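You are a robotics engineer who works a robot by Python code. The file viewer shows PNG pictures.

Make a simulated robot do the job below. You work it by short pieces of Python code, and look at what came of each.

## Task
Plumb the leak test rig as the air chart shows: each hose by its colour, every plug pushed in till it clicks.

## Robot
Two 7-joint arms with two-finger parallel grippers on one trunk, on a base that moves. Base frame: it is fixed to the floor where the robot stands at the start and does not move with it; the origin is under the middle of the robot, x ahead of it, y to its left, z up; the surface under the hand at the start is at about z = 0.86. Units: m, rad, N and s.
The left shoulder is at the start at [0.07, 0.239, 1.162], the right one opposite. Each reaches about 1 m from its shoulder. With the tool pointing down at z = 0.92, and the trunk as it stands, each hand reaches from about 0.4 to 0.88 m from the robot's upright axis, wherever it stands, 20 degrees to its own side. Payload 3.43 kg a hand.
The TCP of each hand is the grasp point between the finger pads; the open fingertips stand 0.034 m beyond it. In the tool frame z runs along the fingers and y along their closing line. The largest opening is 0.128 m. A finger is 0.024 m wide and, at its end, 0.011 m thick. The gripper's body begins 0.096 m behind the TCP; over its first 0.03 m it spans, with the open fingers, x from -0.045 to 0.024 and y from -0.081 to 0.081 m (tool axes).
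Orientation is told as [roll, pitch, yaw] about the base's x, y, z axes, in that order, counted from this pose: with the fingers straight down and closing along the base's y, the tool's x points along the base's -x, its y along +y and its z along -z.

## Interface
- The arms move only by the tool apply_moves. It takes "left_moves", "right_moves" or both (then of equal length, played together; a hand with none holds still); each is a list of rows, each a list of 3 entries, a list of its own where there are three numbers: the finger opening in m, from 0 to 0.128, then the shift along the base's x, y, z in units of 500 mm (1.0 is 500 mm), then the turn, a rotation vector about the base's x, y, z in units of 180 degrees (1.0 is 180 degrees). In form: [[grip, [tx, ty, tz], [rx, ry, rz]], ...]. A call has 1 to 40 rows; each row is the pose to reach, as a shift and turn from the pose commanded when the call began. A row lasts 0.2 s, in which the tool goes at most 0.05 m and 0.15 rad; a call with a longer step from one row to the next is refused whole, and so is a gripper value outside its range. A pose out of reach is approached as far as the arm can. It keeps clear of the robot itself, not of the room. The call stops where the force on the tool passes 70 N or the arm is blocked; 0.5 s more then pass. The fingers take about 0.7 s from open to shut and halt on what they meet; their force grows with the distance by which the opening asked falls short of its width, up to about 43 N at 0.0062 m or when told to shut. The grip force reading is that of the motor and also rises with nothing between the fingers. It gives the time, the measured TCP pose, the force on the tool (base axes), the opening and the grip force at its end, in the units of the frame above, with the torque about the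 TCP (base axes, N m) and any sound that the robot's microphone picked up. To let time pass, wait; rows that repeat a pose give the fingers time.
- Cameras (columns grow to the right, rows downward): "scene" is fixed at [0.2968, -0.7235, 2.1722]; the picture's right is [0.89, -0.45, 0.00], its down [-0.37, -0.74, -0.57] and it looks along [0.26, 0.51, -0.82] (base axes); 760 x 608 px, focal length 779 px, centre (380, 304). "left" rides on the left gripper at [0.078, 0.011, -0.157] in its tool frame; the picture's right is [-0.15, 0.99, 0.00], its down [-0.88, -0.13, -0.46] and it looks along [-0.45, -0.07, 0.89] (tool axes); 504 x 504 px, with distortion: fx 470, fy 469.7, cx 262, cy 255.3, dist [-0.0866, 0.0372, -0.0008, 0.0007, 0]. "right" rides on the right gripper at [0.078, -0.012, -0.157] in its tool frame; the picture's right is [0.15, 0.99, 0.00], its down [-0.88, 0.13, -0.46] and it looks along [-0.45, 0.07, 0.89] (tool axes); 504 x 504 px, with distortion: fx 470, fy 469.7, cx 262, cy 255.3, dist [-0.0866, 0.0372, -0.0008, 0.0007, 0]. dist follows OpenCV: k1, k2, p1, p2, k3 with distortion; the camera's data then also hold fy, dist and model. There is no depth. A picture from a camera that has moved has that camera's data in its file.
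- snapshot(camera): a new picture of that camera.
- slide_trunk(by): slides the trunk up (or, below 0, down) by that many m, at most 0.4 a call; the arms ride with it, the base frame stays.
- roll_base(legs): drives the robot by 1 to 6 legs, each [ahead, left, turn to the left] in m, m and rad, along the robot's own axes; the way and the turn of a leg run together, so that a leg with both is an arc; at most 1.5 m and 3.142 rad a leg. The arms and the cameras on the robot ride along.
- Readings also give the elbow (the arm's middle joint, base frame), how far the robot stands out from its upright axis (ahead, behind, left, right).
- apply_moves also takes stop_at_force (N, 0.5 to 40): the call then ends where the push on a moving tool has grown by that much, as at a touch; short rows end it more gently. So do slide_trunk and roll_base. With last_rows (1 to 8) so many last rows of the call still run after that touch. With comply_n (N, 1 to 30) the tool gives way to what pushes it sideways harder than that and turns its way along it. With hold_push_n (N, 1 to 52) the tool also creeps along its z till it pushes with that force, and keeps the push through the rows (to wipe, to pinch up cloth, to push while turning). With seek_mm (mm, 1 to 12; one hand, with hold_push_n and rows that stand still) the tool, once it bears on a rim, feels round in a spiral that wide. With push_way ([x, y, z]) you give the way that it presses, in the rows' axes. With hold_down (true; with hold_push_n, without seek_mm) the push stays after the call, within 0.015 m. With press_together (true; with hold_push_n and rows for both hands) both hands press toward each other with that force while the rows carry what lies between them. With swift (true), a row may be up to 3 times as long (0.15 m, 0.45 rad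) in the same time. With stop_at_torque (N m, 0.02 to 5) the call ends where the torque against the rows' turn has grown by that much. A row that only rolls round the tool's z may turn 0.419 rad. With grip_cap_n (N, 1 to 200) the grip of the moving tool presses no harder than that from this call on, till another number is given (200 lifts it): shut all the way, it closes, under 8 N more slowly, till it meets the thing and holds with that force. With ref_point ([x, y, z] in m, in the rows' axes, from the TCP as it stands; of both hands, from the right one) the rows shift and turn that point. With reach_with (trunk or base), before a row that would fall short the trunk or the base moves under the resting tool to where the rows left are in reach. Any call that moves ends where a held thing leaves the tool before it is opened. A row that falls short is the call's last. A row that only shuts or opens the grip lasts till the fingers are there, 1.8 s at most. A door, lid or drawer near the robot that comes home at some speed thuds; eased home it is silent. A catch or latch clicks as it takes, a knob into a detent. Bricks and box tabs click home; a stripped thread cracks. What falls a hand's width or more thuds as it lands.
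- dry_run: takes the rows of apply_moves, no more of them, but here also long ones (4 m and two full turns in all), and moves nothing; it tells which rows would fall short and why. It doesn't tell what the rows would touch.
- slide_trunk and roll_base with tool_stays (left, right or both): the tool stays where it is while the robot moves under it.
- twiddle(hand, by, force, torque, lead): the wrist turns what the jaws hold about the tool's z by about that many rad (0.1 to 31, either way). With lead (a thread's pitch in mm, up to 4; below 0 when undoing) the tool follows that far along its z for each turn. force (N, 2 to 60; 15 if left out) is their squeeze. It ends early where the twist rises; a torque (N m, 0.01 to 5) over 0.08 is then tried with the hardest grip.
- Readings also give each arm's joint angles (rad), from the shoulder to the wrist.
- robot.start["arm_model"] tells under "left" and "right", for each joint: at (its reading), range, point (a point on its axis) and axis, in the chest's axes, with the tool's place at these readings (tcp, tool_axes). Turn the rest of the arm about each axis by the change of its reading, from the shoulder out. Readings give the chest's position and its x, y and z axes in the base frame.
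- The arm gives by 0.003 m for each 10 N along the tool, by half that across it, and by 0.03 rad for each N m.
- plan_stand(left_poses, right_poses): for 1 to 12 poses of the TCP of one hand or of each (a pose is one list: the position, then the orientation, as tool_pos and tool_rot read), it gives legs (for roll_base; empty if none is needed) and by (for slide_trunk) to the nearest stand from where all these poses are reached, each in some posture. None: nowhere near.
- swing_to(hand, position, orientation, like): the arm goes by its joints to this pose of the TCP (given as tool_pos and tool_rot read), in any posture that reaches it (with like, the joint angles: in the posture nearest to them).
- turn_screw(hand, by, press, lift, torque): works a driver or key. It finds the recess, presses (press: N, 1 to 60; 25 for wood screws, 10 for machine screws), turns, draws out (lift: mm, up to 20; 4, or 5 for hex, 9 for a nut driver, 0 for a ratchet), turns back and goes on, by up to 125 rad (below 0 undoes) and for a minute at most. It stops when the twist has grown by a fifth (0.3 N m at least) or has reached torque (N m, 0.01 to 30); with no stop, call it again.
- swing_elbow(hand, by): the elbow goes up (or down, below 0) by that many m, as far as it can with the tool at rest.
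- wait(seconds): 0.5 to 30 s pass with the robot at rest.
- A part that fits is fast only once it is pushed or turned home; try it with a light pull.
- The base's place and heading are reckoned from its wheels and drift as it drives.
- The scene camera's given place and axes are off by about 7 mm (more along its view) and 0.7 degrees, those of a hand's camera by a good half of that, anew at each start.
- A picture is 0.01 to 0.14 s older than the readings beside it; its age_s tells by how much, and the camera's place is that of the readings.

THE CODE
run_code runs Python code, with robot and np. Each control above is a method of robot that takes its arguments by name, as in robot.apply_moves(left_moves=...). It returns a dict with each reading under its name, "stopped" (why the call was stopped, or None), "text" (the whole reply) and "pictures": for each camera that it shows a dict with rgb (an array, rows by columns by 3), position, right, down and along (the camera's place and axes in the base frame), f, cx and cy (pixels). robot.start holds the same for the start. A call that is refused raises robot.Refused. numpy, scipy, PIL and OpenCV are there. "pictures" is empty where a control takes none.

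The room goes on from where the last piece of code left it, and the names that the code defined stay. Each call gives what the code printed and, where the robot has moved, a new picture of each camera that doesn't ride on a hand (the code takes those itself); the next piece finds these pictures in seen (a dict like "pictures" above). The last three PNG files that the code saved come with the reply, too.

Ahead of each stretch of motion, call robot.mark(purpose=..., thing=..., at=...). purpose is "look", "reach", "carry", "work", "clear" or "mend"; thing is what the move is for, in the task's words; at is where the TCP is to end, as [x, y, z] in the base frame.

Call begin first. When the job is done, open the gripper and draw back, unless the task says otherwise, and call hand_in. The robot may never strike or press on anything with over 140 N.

Request:
begin()

```text
The code runs in /workdir/runs/start0.
time: 0.0
left_tool_pos: [0.413, 0.1591, 1.2463]
left_tool_rot: [0.0, 0.003, -0.001]
left_ft_force: [0.3, 0.2, 0.1]
left_ft_torque: [0.01, -0.02, 0.0]
left_grip_width: 0.1279
left_finger_force: 0.0
left_joint angles: [2.035, 0.62, -1.169, 2.005, 2.243, -1.96, 1.604]
left_elbow: [0.3921, 0.4629, 1.3376]
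right_tool_pos: [0.598, -0.2734, 1.2035]
right_tool_rot: [0.001, 0.002, 0.0]
right_ft_force: [0.2, -0.5, 0.3]
right_ft_torque: [-0.01, 0.01, -0.02]
right_grip_width: 0.1279
right_finger_force: 0.1
right_joint angles: [1.932, 0.714, -1.36, 1.553, -1.283, 2.011, -2.208]
right_elbow: [0.3883, -0.4951, 1.2887]
trunk travel left (down, up): [-0.642, 0.298]
robot x, y, heading: [-0.0002, 0.0005, -0.003]
stands out: [0.656, 0.299, 0.543, 0.577]
chest position: [0.004, -0.0004, 1.1608]
chest axes: [[1.0, 0.0, -0.004], [0.0, 1.0, 0.0003], [0.004, -0.0003, 1.0]]
at 0 s; pictures: scene
```

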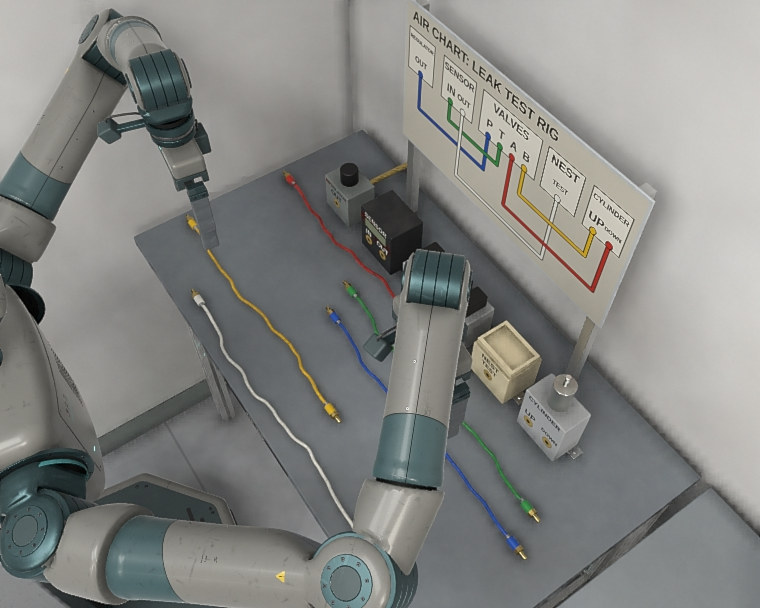

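```python
from PIL import Image
import cv2, json
print(robot.start.keys())
print(robot.start['arm_model'])
P={}
for c in ['scene','left','right']:
    r=robot.snapshot(camera=c)
    p=r['pictures'][c]; P[c]=p
    print({k:v for k,v in p.items() if k!='rgb'})
    im=Image.fromarray(p['rgb'])
    im.resize((im.width*2,im.height*2),Image.LANCZOS).save(c+'.png')
```

```text
dict_keys(['stopped', 'text', 'time', 'left_tool_pos', 'left_tool_rot', 'left_ft_force', 'left_ft_torque', 'left_grip_width', 'left_finger_force', 'left_joint angles', 'left_elbow', 'right_tool_pos', 'right_tool_rot', 'right_ft_force', 'right_ft_torque', 'right_grip_width', 'right_finger_force', 'right_joint angles', 'right_elbow', 'trunk travel left (down, up)', 'robot x, y, heading', 'stands out', 'chest position', 'chest axes', 'pictures', 'arm_model'])
{'left': {'at': [2.03505, 0.61977, -1.16989, 2.00608, 2.24327, -1.96053, 1.60396], 'range': [[-1.15192, 2.96706], [-0.40143, 2.56563], [-2.56563, 2.56563], [0.03491, 2.51327], [-2.86234, 2.86234], [-2.00713, 2.00713], [-3.00197, 3.00197]], 'point': [[0.0654, 0.1636, 0.0006], [0.0654, 0.2398, 0.0006], [0.1587, 0.3145, 0.0477], [0.3864, 0.4642, 0.1771], [0.4085, 0.3715, 0.237], [0.4008, 0.1599, 0.324], [0.4012, 0.1599, 0.269]], 'axis': [[0.0, -1.0, 0.0003], [-0.4513, 0.0003, 0.8924], [-0.7265, -0.5809, -0.3672], [0.6177, -0.3179, -0.7193], [0.0333, 0.9244, -0.3799], [-0.9994, 0.0332, -0.0069], [-0.0069, 0.0003, 1.0]], 'slides': [False, False, False, False, False, False, False], 'tcp': [0.4025, 0.1599, 0.088], 'tool_axes': [[-1.0, 0.0, -0.0069], [0.0, 1.0, -0.0003], [0.0069, -0.0003, -1.0]]}, 'right': {'at': [1.93156, 0.71454, -1.35909, 1.55369, -1.28212, 2.01097, -2.20784], 'range': [[-1.15192, 2.96706], [-0.40143, 2.56563], [-2.56563, 2.56563], [0.03491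, 2.51327], [-2.86234, 2.86234], [-2.00713, 2.00713], [-3.00197, 3.00197]], 'point': [[0.0654, -0.1629, 0.0007], [0.0654, -0.2391, 0.0007], [0.1561, -0.3233, 0.0354], [0.3848, -0.4957, 0.1301], [0.4652, -0.4391, 0.1849], [0.5878, -0.2726, 0.2831], [0.5881, -0.2726, 0.2281]], 'axis': [[0.0, -1.0, 0.0003], [0.3568, -0.0003, -0.9342], [0.7057, -0.6552, 0.2697], [-0.4774, -0.1584, 0.8643], [0.5355, 0.7274, 0.4291], [-0.8037, 0.595, -0.0056], [0.0065, -0.0006, -1.0]], 'slides': [False, False, False, False, False, False, False], 'tcp': [0.5893, -0.2727, 0.0471], 'tool_axes': [[-1.0, 0.0002, -0.0065], [0.0002, 1.0, -0.0006], [0.0065, -0.0006, -1.0]]}}
{'position': array([ 0.2968, -0.7235,  2.1722]), 'right': array([ 0.8932, -0.4497,  0.    ]), 'down': array([-0.3701, -0.7351, -0.568 ]), 'along': array([ 0.2554,  0.5073, -0.823 ]), 'f': 779.3, 'cx': 380.0, 'cy': 304.0, 'age_s': 0.1}
{'position': array([0.3337, 0.1711, 1.4026]), 'right': array([0.1457, 0.9893, 0.001 ]), 'down': array([ 0.88  , -0.1301,  0.4568]), 'along': array([ 0.452 , -0.0657, -0.8895]), 'f': 470.0, 'cx': 262.0, 'cy': 255.3, 'fy': 469.7, 'dist': array([-0.0866,  0.0372, -0.0008,  0.0007,  0.    ]), 'model': 'radial', 'age_s': 0.112}
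{'position': array([ 0.5236, -0.2866,  1.3595]), 'right': array([-1.478e-01,  9.890e-01, -2.000e-04]), 'down': array([0.8812, 0.1318, 0.454 ]), 'along': array([ 0.4491,  0.0668, -0.891 ]), 'f': 470.0, 'cx': 262.0, 'cy': 255.3, 'fy': 469.7, 'dist': array([-0.0866,  0.0372, -0.0008,  0.0007,  0.    ]), 'model': 'radial', 'age_s': 0.121}
at 0 s; pictures: scene.png, left.png, right.png
```

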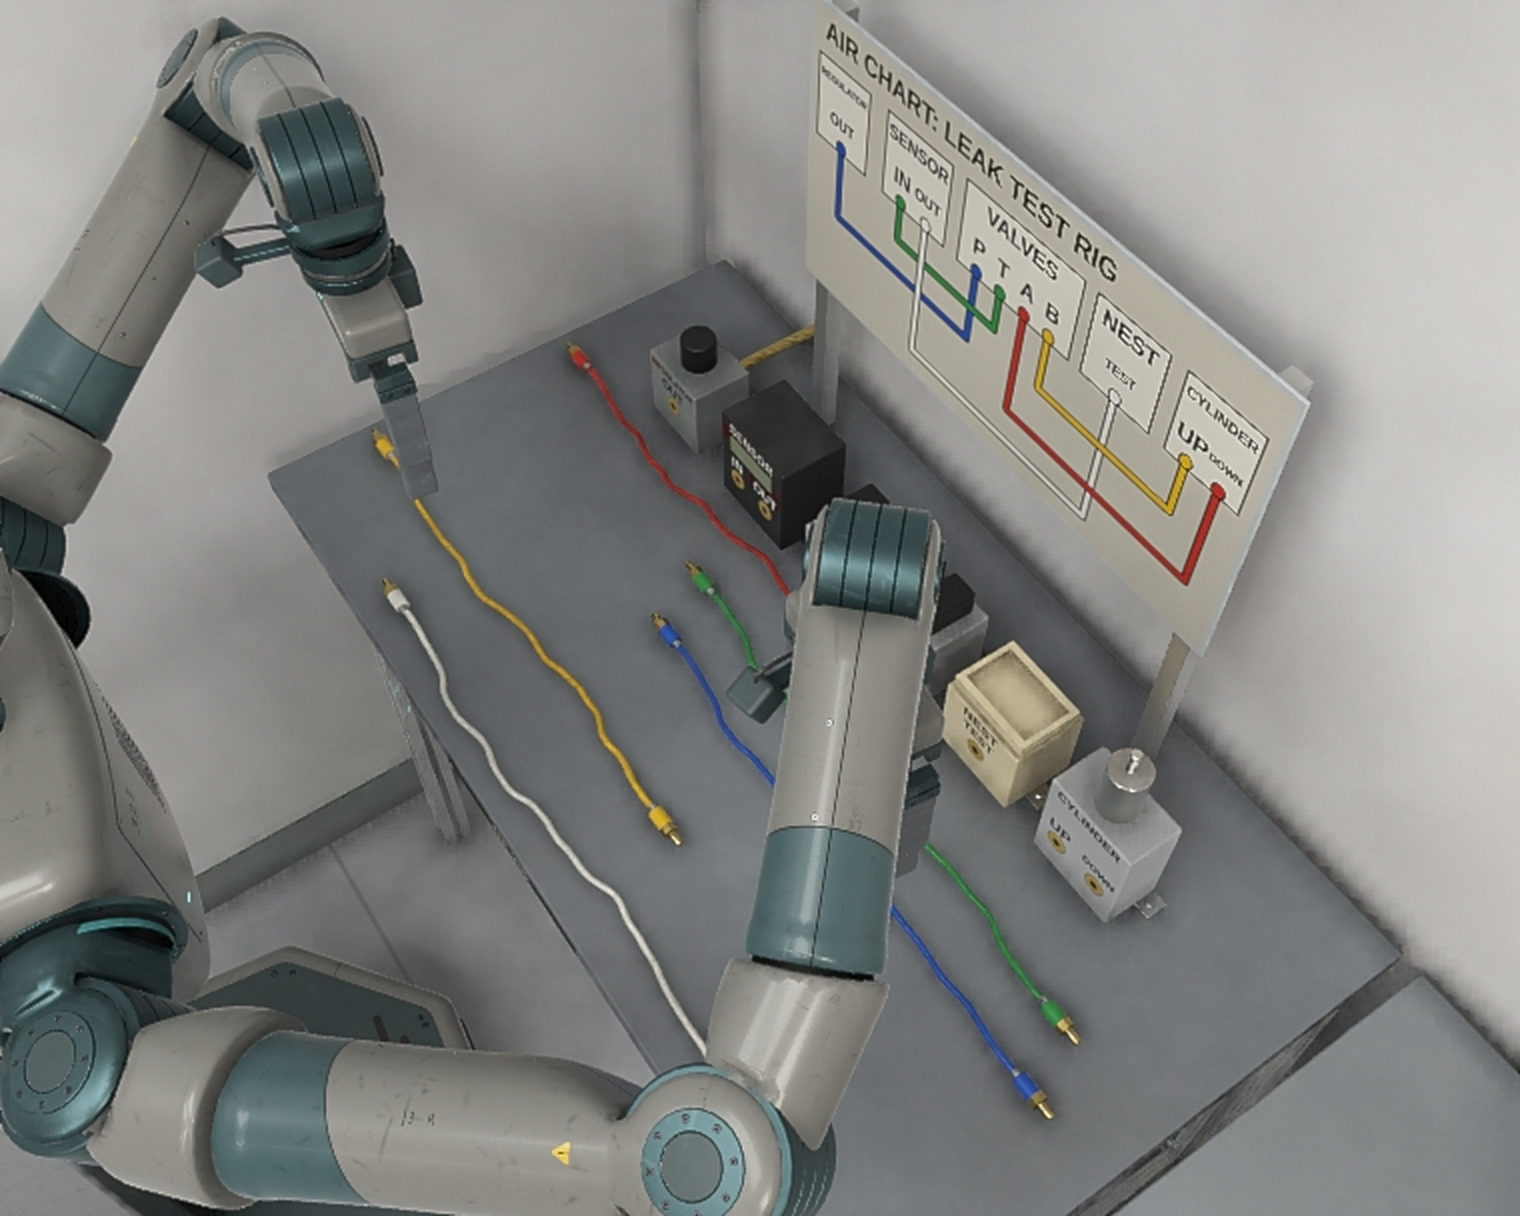

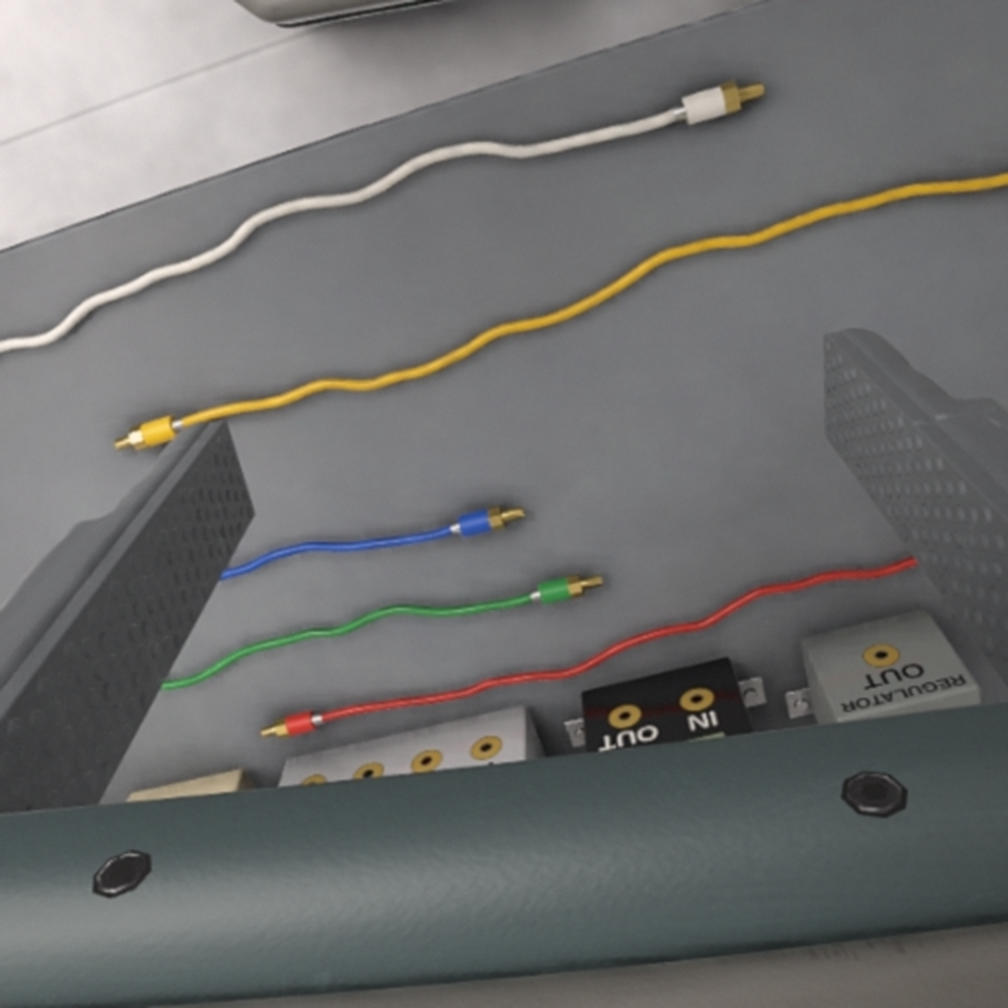

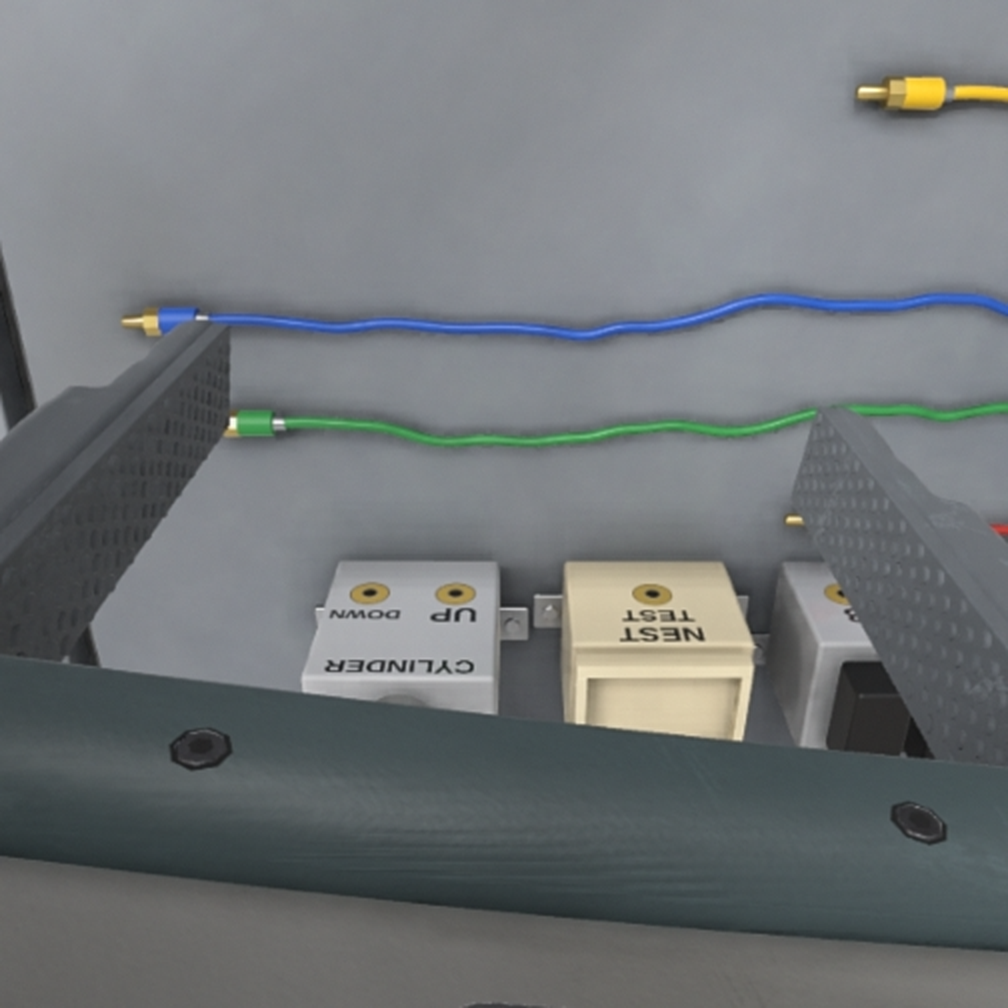

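```python
from scipy.spatial.transform import Rotation as Rot, Slerp
from scipy.optimize import least_squares
np.set_printoptions(precision=4,suppress=True,linewidth=160)
def Kd(p):
    K=np.array([[p['f'],0,p['cx']],[0,p.get('fy',p['f']),p['cy']],[0,0,1.]])
    return K,np.array(p.get('dist',np.zeros(5)),float)
def Rc(p): return np.array([p['right'],p['down'],p['along']]).T
def ray(p,uv):
    K,d=Kd(p)
    x=cv2.undistortPoints(np.array([[uv]],float),K,d)[0,0]
    v=Rc(p)@np.array([x[0],x[1],1.]); return np.array(p['position']),v/np.linalg.norm(v)
def onz(p,uv,z):
    o,v=ray(p,uv); return o+v*(z-o[2])/v[2]
def proj(p,X):
    K,d=Kd(p); X=np.atleast_2d(X)
    Xc=(X-p['position'])@Rc(p)
    return cv2.projectPoints(Xc.reshape(-1,1,3),np.zeros(3),np.zeros(3),K,d)[0].reshape(-1,2)
def tri(obs):
    A=np.zeros((3,3));b=np.zeros(3)
    for p,uv in obs:
        o,v=ray(p,uv);M=np.eye(3)-np.outer(v,v);A+=M;b+=M@o
    X=np.linalg.solve(A,b)
    return X,[np.round(proj(p,X)[0]-uv,1) for p,uv in obs]
def crop(p,x0,y0,x1,y1,s,name,grid=10):
    im=Image.fromarray(p['rgb'][y0:y1,x0:x1]).resize(((x1-x0)*s,(y1-y0)*s),Image.BICUBIC)
    a=np.array(im)
    if grid:
        for x in range((x0//grid+1)*grid,x1,grid):
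            X=int((x-x0+.5)*s); cv2.line(a,(X,0),(X,8),(255,0,255),1); cv2.putText(a,str(x),(X-12,20),0,0.35,(255,0,255),1)
        for y in range((y0//grid+1)*grid,y1,grid):
            Y=int((y-y0+.5)*s); cv2.line(a,(0,Y),(8,Y),(255,0,255),1); cv2.putText(a,str(y),(10,Y+4),0,0.35,(255,0,255),1)
    if name: Image.fromarray(a).save(name)
    return a
S,L,R=P['scene'],P['left'],P['right']
h=lambda x,y:np.array([x/2-.25,y/2-.25])
for n,o in {
 'regout':[(S,h(673,405)),(L,h(881,655))],
 'sin':[(S,h(738,479)),(L,h(697,699))],
 'sout':[(S,h(765,511)),(L,h(625,716))],
 'test':[(S,h(976,750)),(R,h(652,594))],
 'up':[(S,h(1056,842)),(R,h(455,594))],
 'down':[(S,h(1093,884)),(R,h(369,594))],
 'ytipR':[(S,h(679,844)),(R,h(857,94)),(L,h(115,446))],
 'wtipL':[(S,h(386,579)),(L,h(764,90))],
 'btipL':[(S,h(654,613)),(L,h(524,513))],
 'gtipL':[(S,h(688,562)),(L,h(602,581))],
 'btipR':[(S,h(1051,1117)),(R,h(122,322))],
 'rtipR':[(L,h(261,734)),(R,h(786,520))],
 'B':[(L,h(313,783)),(R,h(842,594))],
}.items(): print(n,*tri(o))
crop(S,390,0,670,330,4,'a.png',0)
crop(L,120,320,504,410,4,'b.png',20)
crop(R,415,20,504,75,12,'c.png')
```

```text
regout [0.7316 0.352  0.8941] [array([ 0.3, -1.2]), array([-1.4, -1.5])]
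sin [0.7501 0.2275 0.8925] [array([ 0.5, -1.3]), array([-1.3, -1.8])]
sout [0.7571 0.1772 0.8918] [array([ 0.7, -1.6]), array([-1.6, -2.2])]
test [ 0.8023 -0.1696  0.8918] [array([0., 0.]), array([-0.,  0.])]
up [ 0.8172 -0.2841  0.8941] [array([ 0.2, -0.3]), array([-0.3, -0.5])]
down [ 0.8239 -0.3337  0.895 ] [array([ 0.2, -0.4]), array([-0.3, -0.7])]
ytipR [ 0.5209 -0.1193  0.8622] [array([ 2.1, -0.5]), array([ 1.9, -0.1]), array([-1.2, -2.6])]
wtipL [0.3757 0.2956 0.8569] [array([ 0.6, -0.3]), array([-0.1, -1.5])]
btipL [0.6067 0.1298 0.8618] [array([ 0.9, -1.1]), array([-1., -2.])]
gtipL [0.6656 0.1738 0.8609] [array([ 0.8, -1.3]), array([-1.2, -2.1])]
btipR [ 0.6901 -0.4846  0.8619] [array([ 0.9, -0.6]), array([-0. , -1.7])]
rtipR [ 0.761  -0.0912  0.8615] [array([-1. , -2.2]), array([0.5, 2.9])]
B [ 0.7921 -0.0538  0.8865] [array([-0.7, -1.8]), array([0.4, 2.3])]
at 0 s; pictures: a.png, b.png, c.png
```

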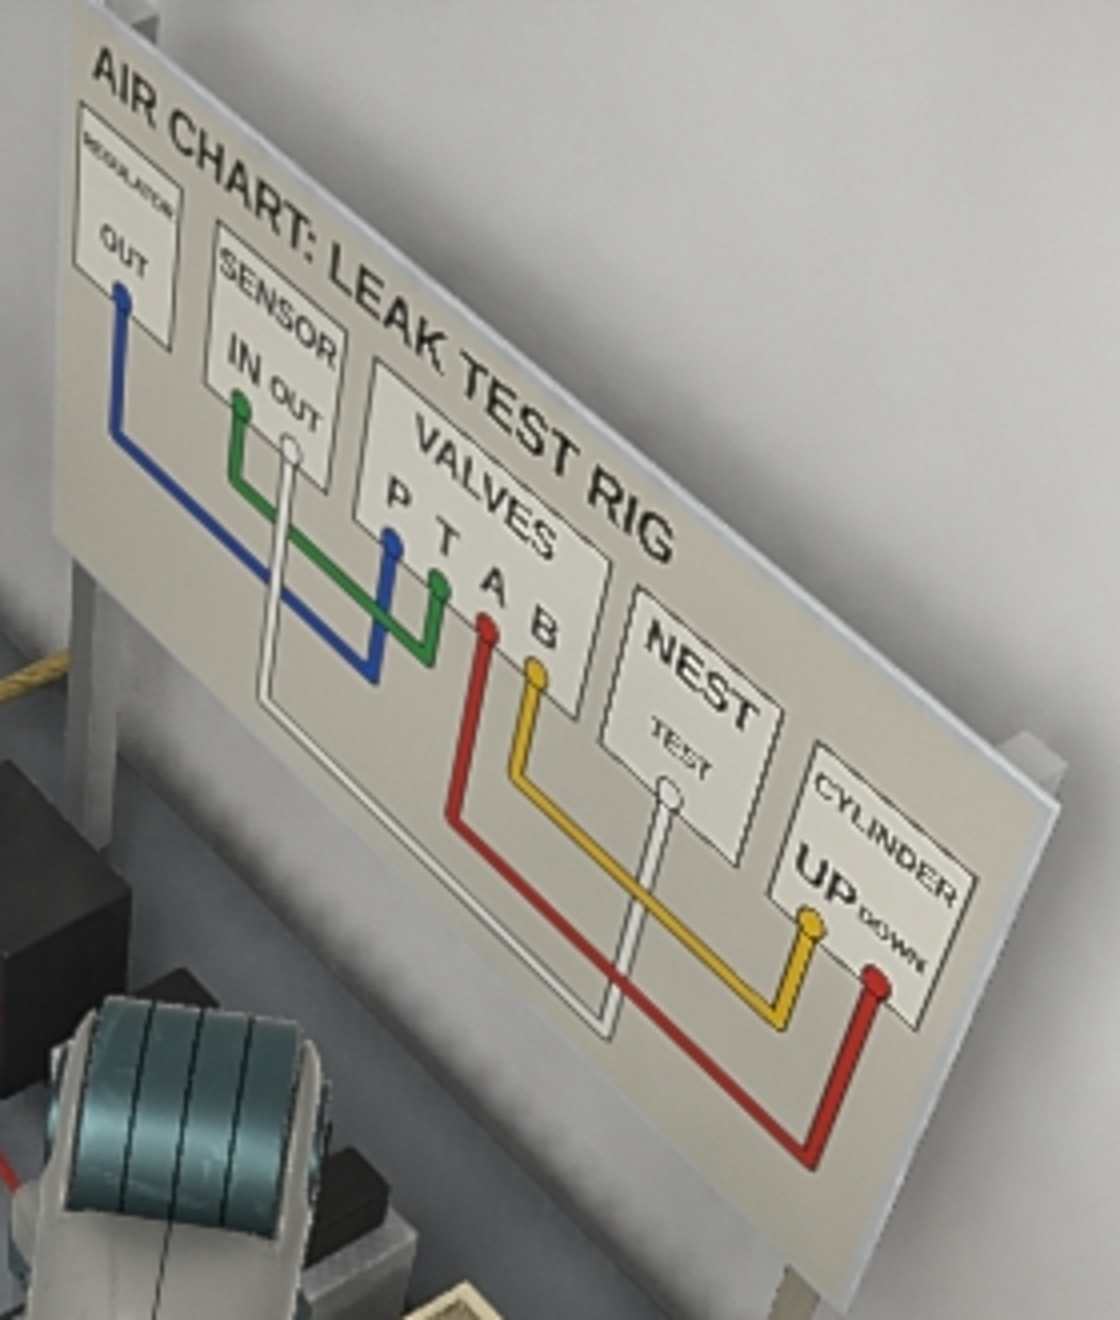

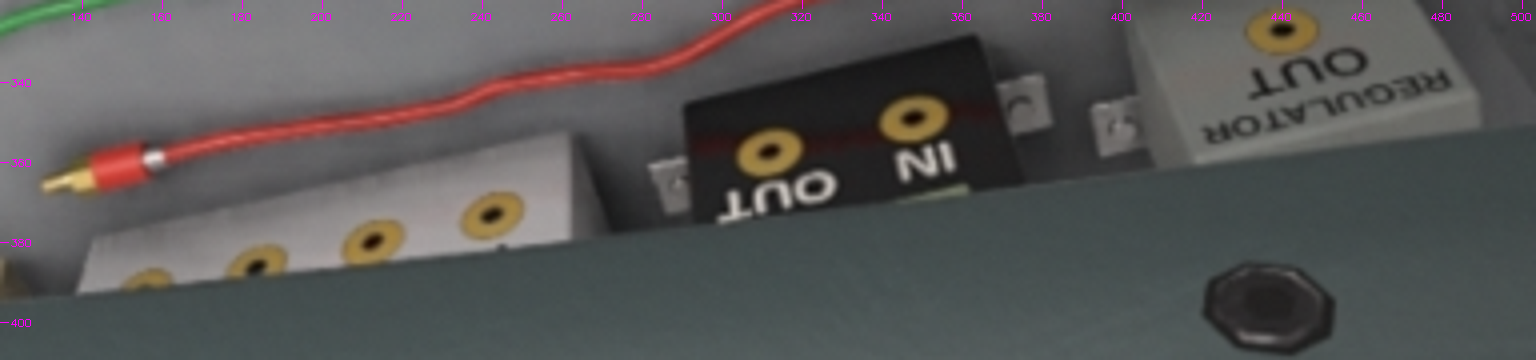

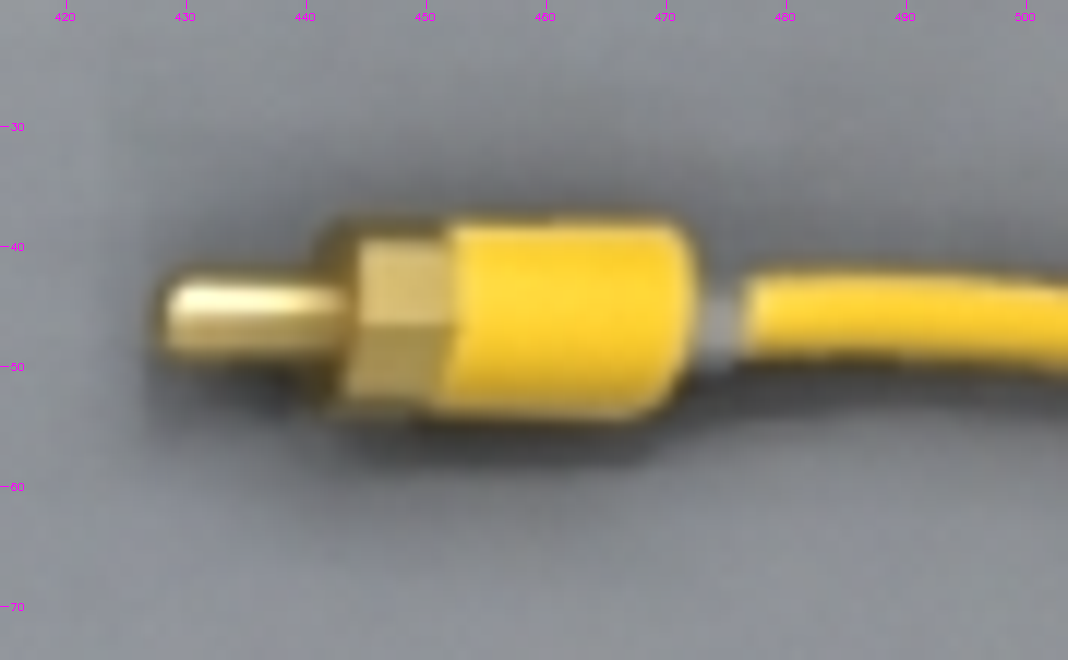

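```python
R0=np.diag([-1.,1,-1])
def Rtool(rpy): return Rot.from_euler('xyz',rpy).as_matrix()@R0
st=robot.snapshot(camera='left'); print(st.keys())
st=robot.start
def intool(p,uv,hand,st,axis,val):
    o,v=ray(p,uv); Rt=Rtool(st[hand+'_tool_rot']); o=Rt.T@(o-st[hand+'_tool_pos']); v=Rt.T@v
    return o+v*(val-o[axis])/v[axis]
crop(L,0,190,150,420,5,'a.png')
crop(R,370,180,504,400,5,'b.png')
crop(S,310,150,610,480,4,'c.png',20)
for uv in [(228,421),(256,515),(0,745),(100,803)]: print('L -y',intool(L,h(*uv),'left',st,1,-0.064))
for uv in [(824,334),(826,428),(1008,600),(1008,690)]: print('L +y',intool(L,h(*uv),'left',st,1,0.064))
for uv in [(231,326),(229,420),(0,590),(55,660)]: print('R -y',intool(R,h(*uv),'right',st,1,-0.064))
for uv in [(819,407),(790,500),(1008,705),(935,760)]: print('R +y',intool(R,h(*uv),'right',st,1,0.064))
for uv in [(819,407),(842,407),(862,418),(897,462),(935,497),(965,505),(1008,545)]: print('R side',intool(R,h(*uv),'right',st,0,0.012))
```

```text
dict_keys(['stopped', 'text', 'taken', 'pictures'])
L -y [ 0.013  -0.064   0.0365]
L -y [-0.0105 -0.064   0.0359]
L -y [ 0.0119 -0.064  -0.0684]
L -y [-0.01   -0.064  -0.0563]
L +y [0.0172 0.064  0.0267]
L +y [-0.003   0.064   0.0255]
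L +y [ 0.0072  0.064  -0.0567]
L +y [-0.0052  0.064  -0.0595]
R -y [ 0.0146 -0.064   0.0272]
R -y [-0.0057 -0.064   0.0266]
R -y [ 0.011  -0.064  -0.0674]
R -y [-0.0068 -0.064  -0.0565]
R +y [0.0099 0.064  0.0436]
R +y [-0.0142  0.064   0.044 ]
R +y [ 0.0046  0.064  -0.0563]
R +y [-0.0138  0.064  -0.0469]
R side [0.012  0.0615 0.0372]
R side [0.012  0.0676 0.0396]
R side [0.012  0.0704 0.0341]
R side [0.012  0.0698 0.0104]
R side [ 0.012   0.0716 -0.0046]
R side [ 0.012   0.0767 -0.0063]
R side [ 0.012   0.0781 -0.0208]
at 0 s; pictures: a.png, b.png, c.png
```

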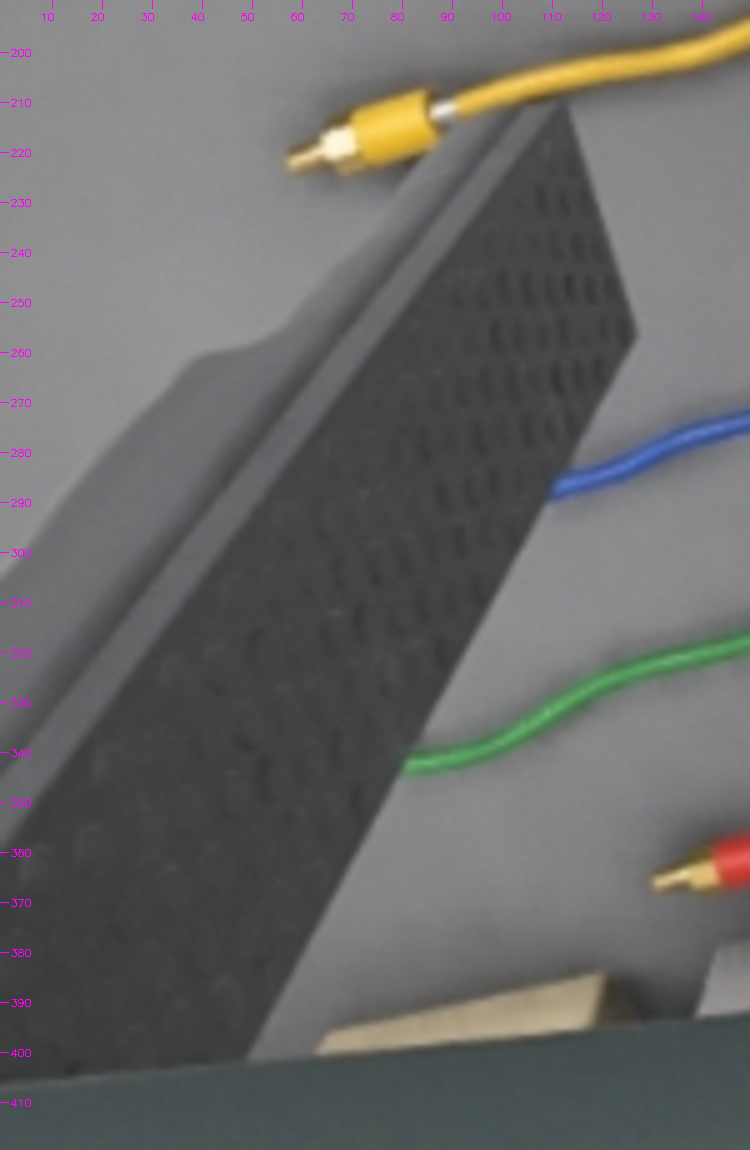

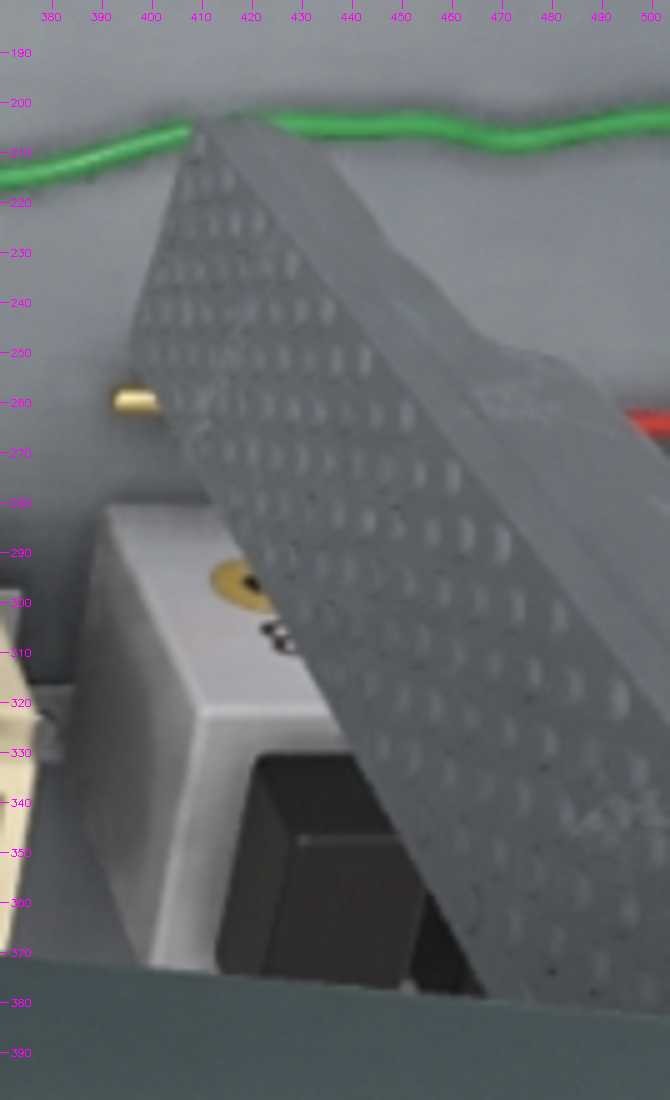

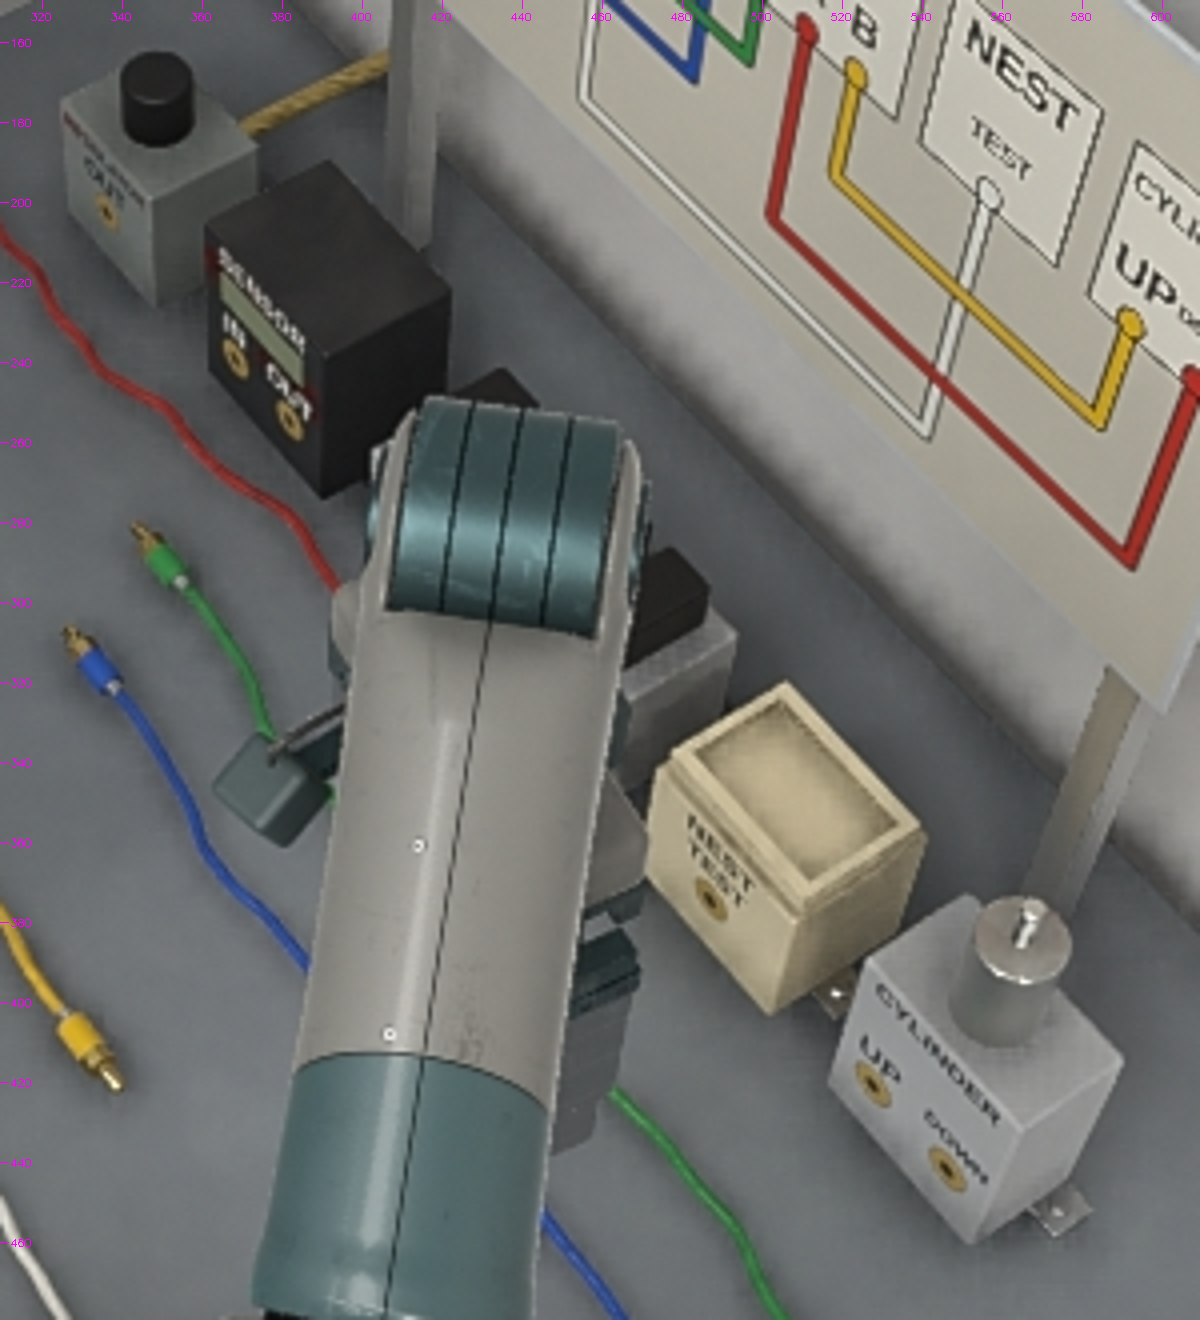

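```python
yaw0=np.radians(7.9)
n_=np.array([np.cos(yaw0),np.sin(yaw0),0]);u_=np.array([-np.sin(yaw0),np.cos(yaw0),0]);ez=np.array([0,0,1.])
O=np.array([0.8023,-0.1696,0])
def rig(X): return np.array([(X-O)@n_,(X-O)@u_,X[2]])
def onface(p,uv,d=0):
    o,v=ray(p,uv); return o+v*((O-o)@n_+d)/(v@n_)
cs=lambda x,y:np.array([310+x/4-.5,150+y/4-.5])
for n,o in {
 'nest_bot_R':[(S,cs(770,1013)),(R,h(565,562))],
 'nest_top_R':[(S,cs(800,915)),(R,h(573,647))],
 'cyl_bot_R':[(S,cs(970,1243)),(R,h(338,562))],
 'cyl_bot_L':[(S,cs(829,1085)),(R,h(499,562))],
 'cyl_top_R':[(S,cs(1022,1130)),(R,h(303,678))],
 'sens_bot_R':[(S,cs(323,497)),(L,h(583,691))],
 'sens_bot_L':[(S,cs(209,372)),(L,h(729,657))],
 'reg_bot_R':[(S,cs(157,306)),(L,h(802,640))],
 'reg_top_R':[(S,cs(152,198)),(L,h(834,722))],
}.items():
    X,e=tri(o);print(n,X,rig(X),e)
print('sensor top',rig(onface(S,cs(325,355))))
print('valve bot',rig(onface(R,(391,281))),'top',rig(onface(R,(410,322))),'sol',rig(onface(R,(430,347),0.012)))
print('cyl top',rig(onface(S,cs(1030,905),0.04)),rig(onface(S,cs(1022,942),0.04)), 'knob',rig(onface(S,cs(158,75),0.035)))
print('post',rig(onz(S,cs(410,255),0.855)))
for uv in [(1310,400),(1210,655),(808,272)]: print('chart',rig(onface(S,h(*uv),0.135)))
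for uv in [(486,747),(426,761),(368,773),(313,786)]: X=onface(L,h(*uv));print('valveport',X,rig(X))
zp=0.862
pl={'redL':(S,(567,344),(589,371)),'redR':(L,(261,734),(318,719)),'greenL':(L,(602,581),(535,596)),'greenR':(S,(1079,1043),(1044,1001)),
'blueL':(L,(524,513),(455,529)),'blueR':(R,(122,322),(203,320)),'yelL':(S,(374,430),(394,461)),'yelR':(R,(857,94),(950,93)),'whiteL':(L,(764,90),(679,115))}
for k,(p,a,b) in pl.items():
    A=onz(p,h(*a),zp);B=onz(p,h(*b),zp);d=A-B
    print(k,A,rig(A),np.linalg.norm(d),np.degrees(np.arctan2(d[1],d[0])))
```

```text
nest_bot_R [ 0.8081 -0.2189  0.8576] [-0.001  -0.0496  0.8576] [array([-0.1,  0.2]), array([0.1, 0.3])]
nest_top_R [ 0.8124 -0.2164  0.9426] [ 0.0036 -0.0478  0.9426] [array([-0.2,  0.7]), array([0.6, 1.1])]
cyl_bot_R [ 0.8276 -0.3579  0.8587] [-0.0008 -0.19    0.8587] [array([ 0.1, -0.1]), array([-0.1, -0.3])]
cyl_bot_L [ 0.8172 -0.2594  0.8499] [ 0.0024 -0.091   0.8499] [array([ 0.3, -0.5]), array([-0.4, -0.8])]
cyl_top_R [ 0.8305 -0.3563  0.9714] [ 0.0023 -0.1888  0.9714] [array([ 0.2, -0.4]), array([-0.4, -0.7])]
sens_bot_R [0.7621 0.1503 0.8543] [0.0042 0.3224 0.8543] [array([ 0.5, -1. ]), array([-0.9, -1.4])]
sens_bot_L [0.7473 0.2566 0.8525] [0.0041 0.4297 0.8525] [array([ 0.7, -1.7]), array([-1.7, -2.2])]
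reg_bot_R [0.7405 0.3093 0.8544] [0.0046 0.4828 0.8544] [array([ 0.4, -1.2]), array([-1.2, -1.5])]
reg_top_R [0.7389 0.3059 0.9458] [0.0025 0.4797 0.9458] [array([ 0.2, -1. ]), array([-1.3, -1.4])]
sensor top [0.     0.3188 0.9752]
valve bot [-0.      0.0866  0.8538] top [-0.      0.0859  0.9425] sol [0.012  0.1013 0.9707]
cyl top [ 0.04   -0.1318  1.0406] [ 0.04   -0.1348  1.0133] knob [0.035  0.5223 0.9795]
post [0.1384 0.4309 0.855 ]
chart [ 0.135  -0.1022  1.3849]
chart [ 0.135  -0.1099  1.0773]
chart [0.135  0.4667 1.0612]
valveport [0.7676 0.0806 0.9001] [-0.      0.2526  0.9001]
valveport [0.7736 0.0369 0.9008] [-0.      0.2085  0.9008]
valveport [ 0.7796 -0.0064  0.9   ] [0.     0.1648 0.9   ]
valveport [ 0.7854 -0.048   0.9012] [0.     0.1227 0.9012]
redL [0.6706 0.5169 0.862 ] [-0.0361  0.698   0.862 ] 0.05087916123805541 96.80557857159586
redR [ 0.7648 -0.0907  0.862 ] [-0.0263  0.0833  0.862 ] 0.04695254585324685 -79.94748233096398
greenL [0.6684 0.1751 0.862 ] [-0.0853  0.3598  0.862 ] 0.04657003444260206 96.38048709165435
greenR [ 0.7437 -0.4425  0.862 ] [-0.0955 -0.2623  0.862 ] 0.045495274342846385 -81.66361539896853
blueL [0.6097 0.1306 0.862 ] [-0.1495  0.3239  0.862 ] 0.04658934502346508 96.23114241096683
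blueR [ 0.692  -0.4847  0.862 ] [-0.1526 -0.2969  0.862 ] 0.04542904797092094 -80.75455354915937
yelL [0.4287 0.4917 0.862 ] [-0.2792  0.7064  0.862 ] 0.052819891206887376 95.48318832598157
yelR [ 0.5214 -0.1211  0.862 ] [-0.2716  0.0866  0.862 ] 0.04672168589420388 -79.79340032886422
whiteL [0.3768 0.2946 0.862 ] [-0.3577  0.5182  0.862 ] 0.04665717848600175 97.98398242872521
at 0 s; pictures: none, as the robot has not moved
```

```python
ST=robot.start
ZT=0.855; TILT=np.radians(9); ZC=0.029
def Rg(yaw,roll=0,tilt=None):
    t=TILT if tilt is None else tilt
    return (Rot.from_euler('z',yaw)*Rot.from_euler('x',roll)*Rot.from_euler('y',-t)).as_matrix()@R0
def cur(hand): return np.array(ST[hand+'_tool_pos'],float),Rtool(ST[hand+'_tool_rot'])
def tcp_for(c,Rm): return np.array(c)-Rm[:,2]*ZC
def W(a,b,z): return O+a*n_+b*u_+z*ez
def row(hand,p,Rm,g):
    p0,Rr=cur(hand)
    return [float(g),[float(x) for x in (p-p0)/0.5],[float(x) for x in Rot.from_matrix(Rm@Rr.T).as_rotvec()/np.pi]]
portv={'REG':0.5265,'IN':0.4005,'OUT':0.350,'P':0.2526,'T':0.2085,'A':0.1648,'B':0.1205,'TEST':0.0,'UP':-0.1155,'DOWN':-0.1655}
D=np.radians
jobs={'red':((-0.036,0.665),(-0.03,0.114),'A','DOWN'),'blue':((-0.15,0.293),(-0.153,-0.266),'REG','P'),'green':((-0.086,0.329),(-0.095,-0.231),'IN','T'),
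'yellow':((-0.279,0.673),(-0.272,0.117),'B','UP'),'white':((-0.358,0.487),(-0.36,-0.2),'OUT','TEST')}
for k,(a,b,pa,pb) in jobs.items():
    rows={}
    for hand,c,pt,sg in [('left',a,pa,1),('right',b,pb,-1)]:
        R1=Rg(yaw0+sg*np.pi/2);R2=Rg(yaw0)
        rows[hand]=[row(hand,tcp_for(W(*c,0.96),R1),R1,0.04),row(hand,tcp_for(W(*c,0.863),R1),R1,0.04),row(hand,tcp_for(W(-0.06,portv[pt],0.892),R2),R2,0.016),row(hand,tcp_for(W(-0.012,portv[pt],0.892),R2),R2,0.016)]
    r=robot.dry_run(left_moves=rows['left'],right_moves=rows['right'])
    print(k,r['text'])
print(r.keys())
```

```text
red every row is in reach
blue every row is in reach
green every row is in reach
yellow every row is in reach
white left hand would fall short: row 1, 2, 3 (row 1: joint 3, 4, 7 at its end (1 is at the shoulder); short by 0.009 m and 0.052 rad; another posture of the arm reaches the last pose; with reach_with the robot looks for a place from which the rows are in reach)
dict_keys(['stopped', 'text', 'left hand would fall short', 'pictures'])
at 0 s; pictures: scene
```

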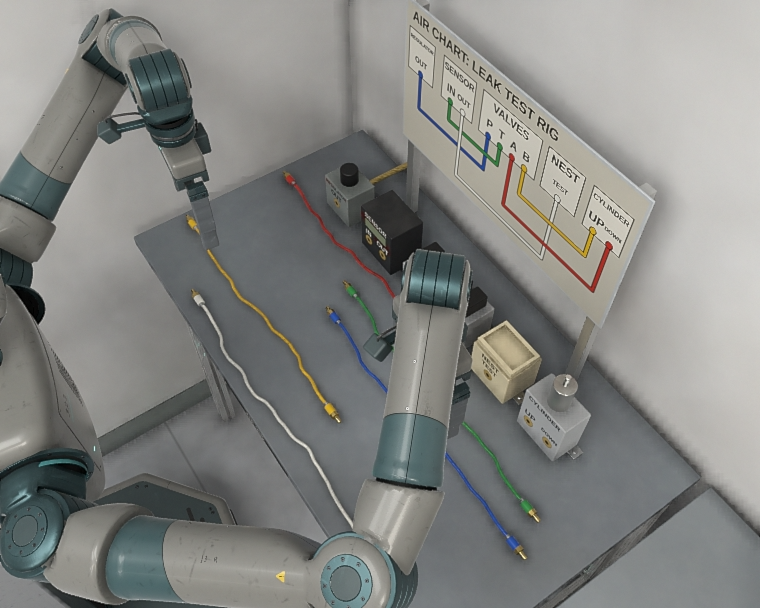

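```python
from scipy.interpolate import PchipInterpolator
print('wall',onz(S,h(210,925),0),onz(S,h(415,795),0))
GR={'left':0.128,'right':0.128}
def dense(hand,wps,M=400):
    p0,Rr=cur(hand)
    Q=[np.r_[0,0,0,0,0,0,GR[hand]]]
    for p,Rm,g in wps: Q.append(np.r_[np.array(p)-p0,Rot.from_matrix(Rm@Rr.T).as_rotvec(),g])
    return np.array(Q)
def plan(step=0.042,rstep=0.13,minrows=2,**hw):
    Q={k:dense(k,v) for k,v in hw.items()}
    def cost(A): 
        d=np.diff(A,axis=0); return np.maximum(np.linalg.norm(d[:,:3],axis=1)/step,np.linalg.norm(d[:,3:6],axis=1)/rstep)
    seg=np.max([cost(q) for q in Q.values()],axis=0)+1e-3
    t=np.r_[0,np.cumsum(seg**0.7)]
    F={k:PchipInterpolator(t,q) for k,q in Q.items()}
    tt=np.linspace(0,t[-1],600)
    s=np.r_[0,np.cumsum(np.max([cost(f(tt)) for f in F.values()],axis=0)+1e-9)]
    N=minrows
    while True:
        w=np.minimum(1,np.minimum(np.arange(1,N+1),np.arange(N,0,-1))/2.2)
        if w.sum()>=s[-1]: break
        N+=1
    ss=np.cumsum(w)/w.sum()*s[-1]; ts=np.interp(ss,s,tt)
    out={}
    for k,f in F.items():
        out[k+'_moves']=[[float(np.clip(q[6],0,.128)),(q[:3]/.5).tolist(),(q[3:6]/np.pi).tolist()] for q in f(ts)]
    return out
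def brief(r):
    s=f"t={r['time']} stopped={r['stopped']}"
    for k in ['left','right']:
        p=np.array(r[k+'_tool_pos']);Rm=Rtool(r[k+'_tool_rot']);F=np.array(r[k+'_ft_force'])
        s+=f"\n {k}: c(rig)={rig(p+Rm[:,2]*ZC)} rpy={np.round(np.degrees(r[k+'_tool_rot']),1)} F(rig)={np.round([F@n_,F@u_,F[2]],1)} T={r[k+'_ft_torque']} w={r[k+'_grip_width']} gf={r[k+'_finger_force']}"
    for k in r:
        if k not in robot.start: s+=f"\n {k}: {r[k]}"
    print(s)
def do(**kw):
    global ST
    r=robot.apply_moves(**kw); ST=r
    for k in ['left','right']:
        if k+'_moves' in kw: GR[k]=kw[k+'_moves'][-1][0]
    brief(r); return r
def go(opts={},**kw): return do(**plan(**kw),**opts)
def wp(c,yaw,g,roll=0,tilt=None):
    Rm=Rg(yaw,roll,tilt); return (tcp_for(c,Rm),Rm,g)
def mark(purpose,thing,at): robot.mark(purpose=purpose,thing=thing,at=[float(x) for x in at])
PICS=[]
def snap(c,save=True):
    p=robot.snapshot(camera=c)['pictures'][c]; p['cam']=c
    if c!='scene': p['tp'],p['tR']=cur(c); p['w']=ST[c+'_grip_width']
    p['id']=len(PICS);PICS.append(p)
    if save:
        im=Image.fromarray(p['rgb']); im.resize((im.width*2,im.height*2),Image.BICUBIC).save(c+'.png')
    return p
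for c,p in [('scene',S),('left',L),('right',R)]:
    p['cam']=c;p['id']=len(PICS);PICS.append(p)
    if c!='scene': p['tp'],p['tR']=cur(c);p['w']=0.128
wl=[wp(W(-0.042,0.664,0.935),D(97),0.034)]
wr=[wp(W(-0.085,0.08,1.01),D(-70),0.04,D(5)),wp(W(-0.05,0.114,0.935),D(-81),0.028,D(6))]
pn=plan(left=wl,right=wr);print(len(pn['left_moves']),robot.dry_run(**pn)['text'])
mark('reach','red hose plugs',wl[-1][0])
r=do(**pn);print(r['text'])
L1=snap('left');R1=snap('right');S1=snap('scene')
```

```text
wall [-0.0163  0.473   0.    ] [0.3288 0.5419 0.    ]
Traceback (most recent call last):
  File "code6", line 60, in <module>
    pn=plan(left=wl,right=wr);print(len(pn['left_moves']),robot.dry_run(**pn)['text'])
  File "code6", line 14, in plan
    seg=np.max([cost(q) for q in Q.values()],axis=0)+1e-3
        ~~~~~~^^^^^^^^^^^^^^^^^^^^^^^^^^^^^^^^^^^^^^
ValueError: setting an array element with a sequence. The requested array has an inhomogeneous shape after 1 dimensions. The detected shape was (2,) + inhomogeneous part.
at 0 s; pictures: none, as the robot has not moved
```

```python
crop(S,80,300,360,560,4,'a.png',20)
crop(S,120,90,420,260,4,'b.png',20)
crop(L,80,0,420,130,4,'c.png',20)
for nme,uv in [('tFL',(270,477)),('tBL',(722,261)),('tBR',(1400,955)),('tF',(655,1065))]: print(nme,rig(onz(S,h(*uv),ZT)))
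for uv in [(0,252),(770,0)]: print('edge',rig(onz(L,h(*uv),ZT)))
print('elbow',rig(np.array(ST['left_elbow'])),'robot',rig(np.zeros(3)))
```

```text
tFL [-0.4015  0.7161  0.855 ]
tBL [0.1923 0.7171 0.855 ]
tBR [ 0.1952 -0.363   0.855 ]
tF [-0.4037 -0.0698  0.855 ]
edge [-0.3985  0.0751  0.855 ]
edge [-0.3997  0.5309  0.855 ]
elbow [-0.3194  0.6829  1.3376] robot [-0.7714  0.2783  0.    ]
at 0 s; pictures: a.png, b.png, c.png
```

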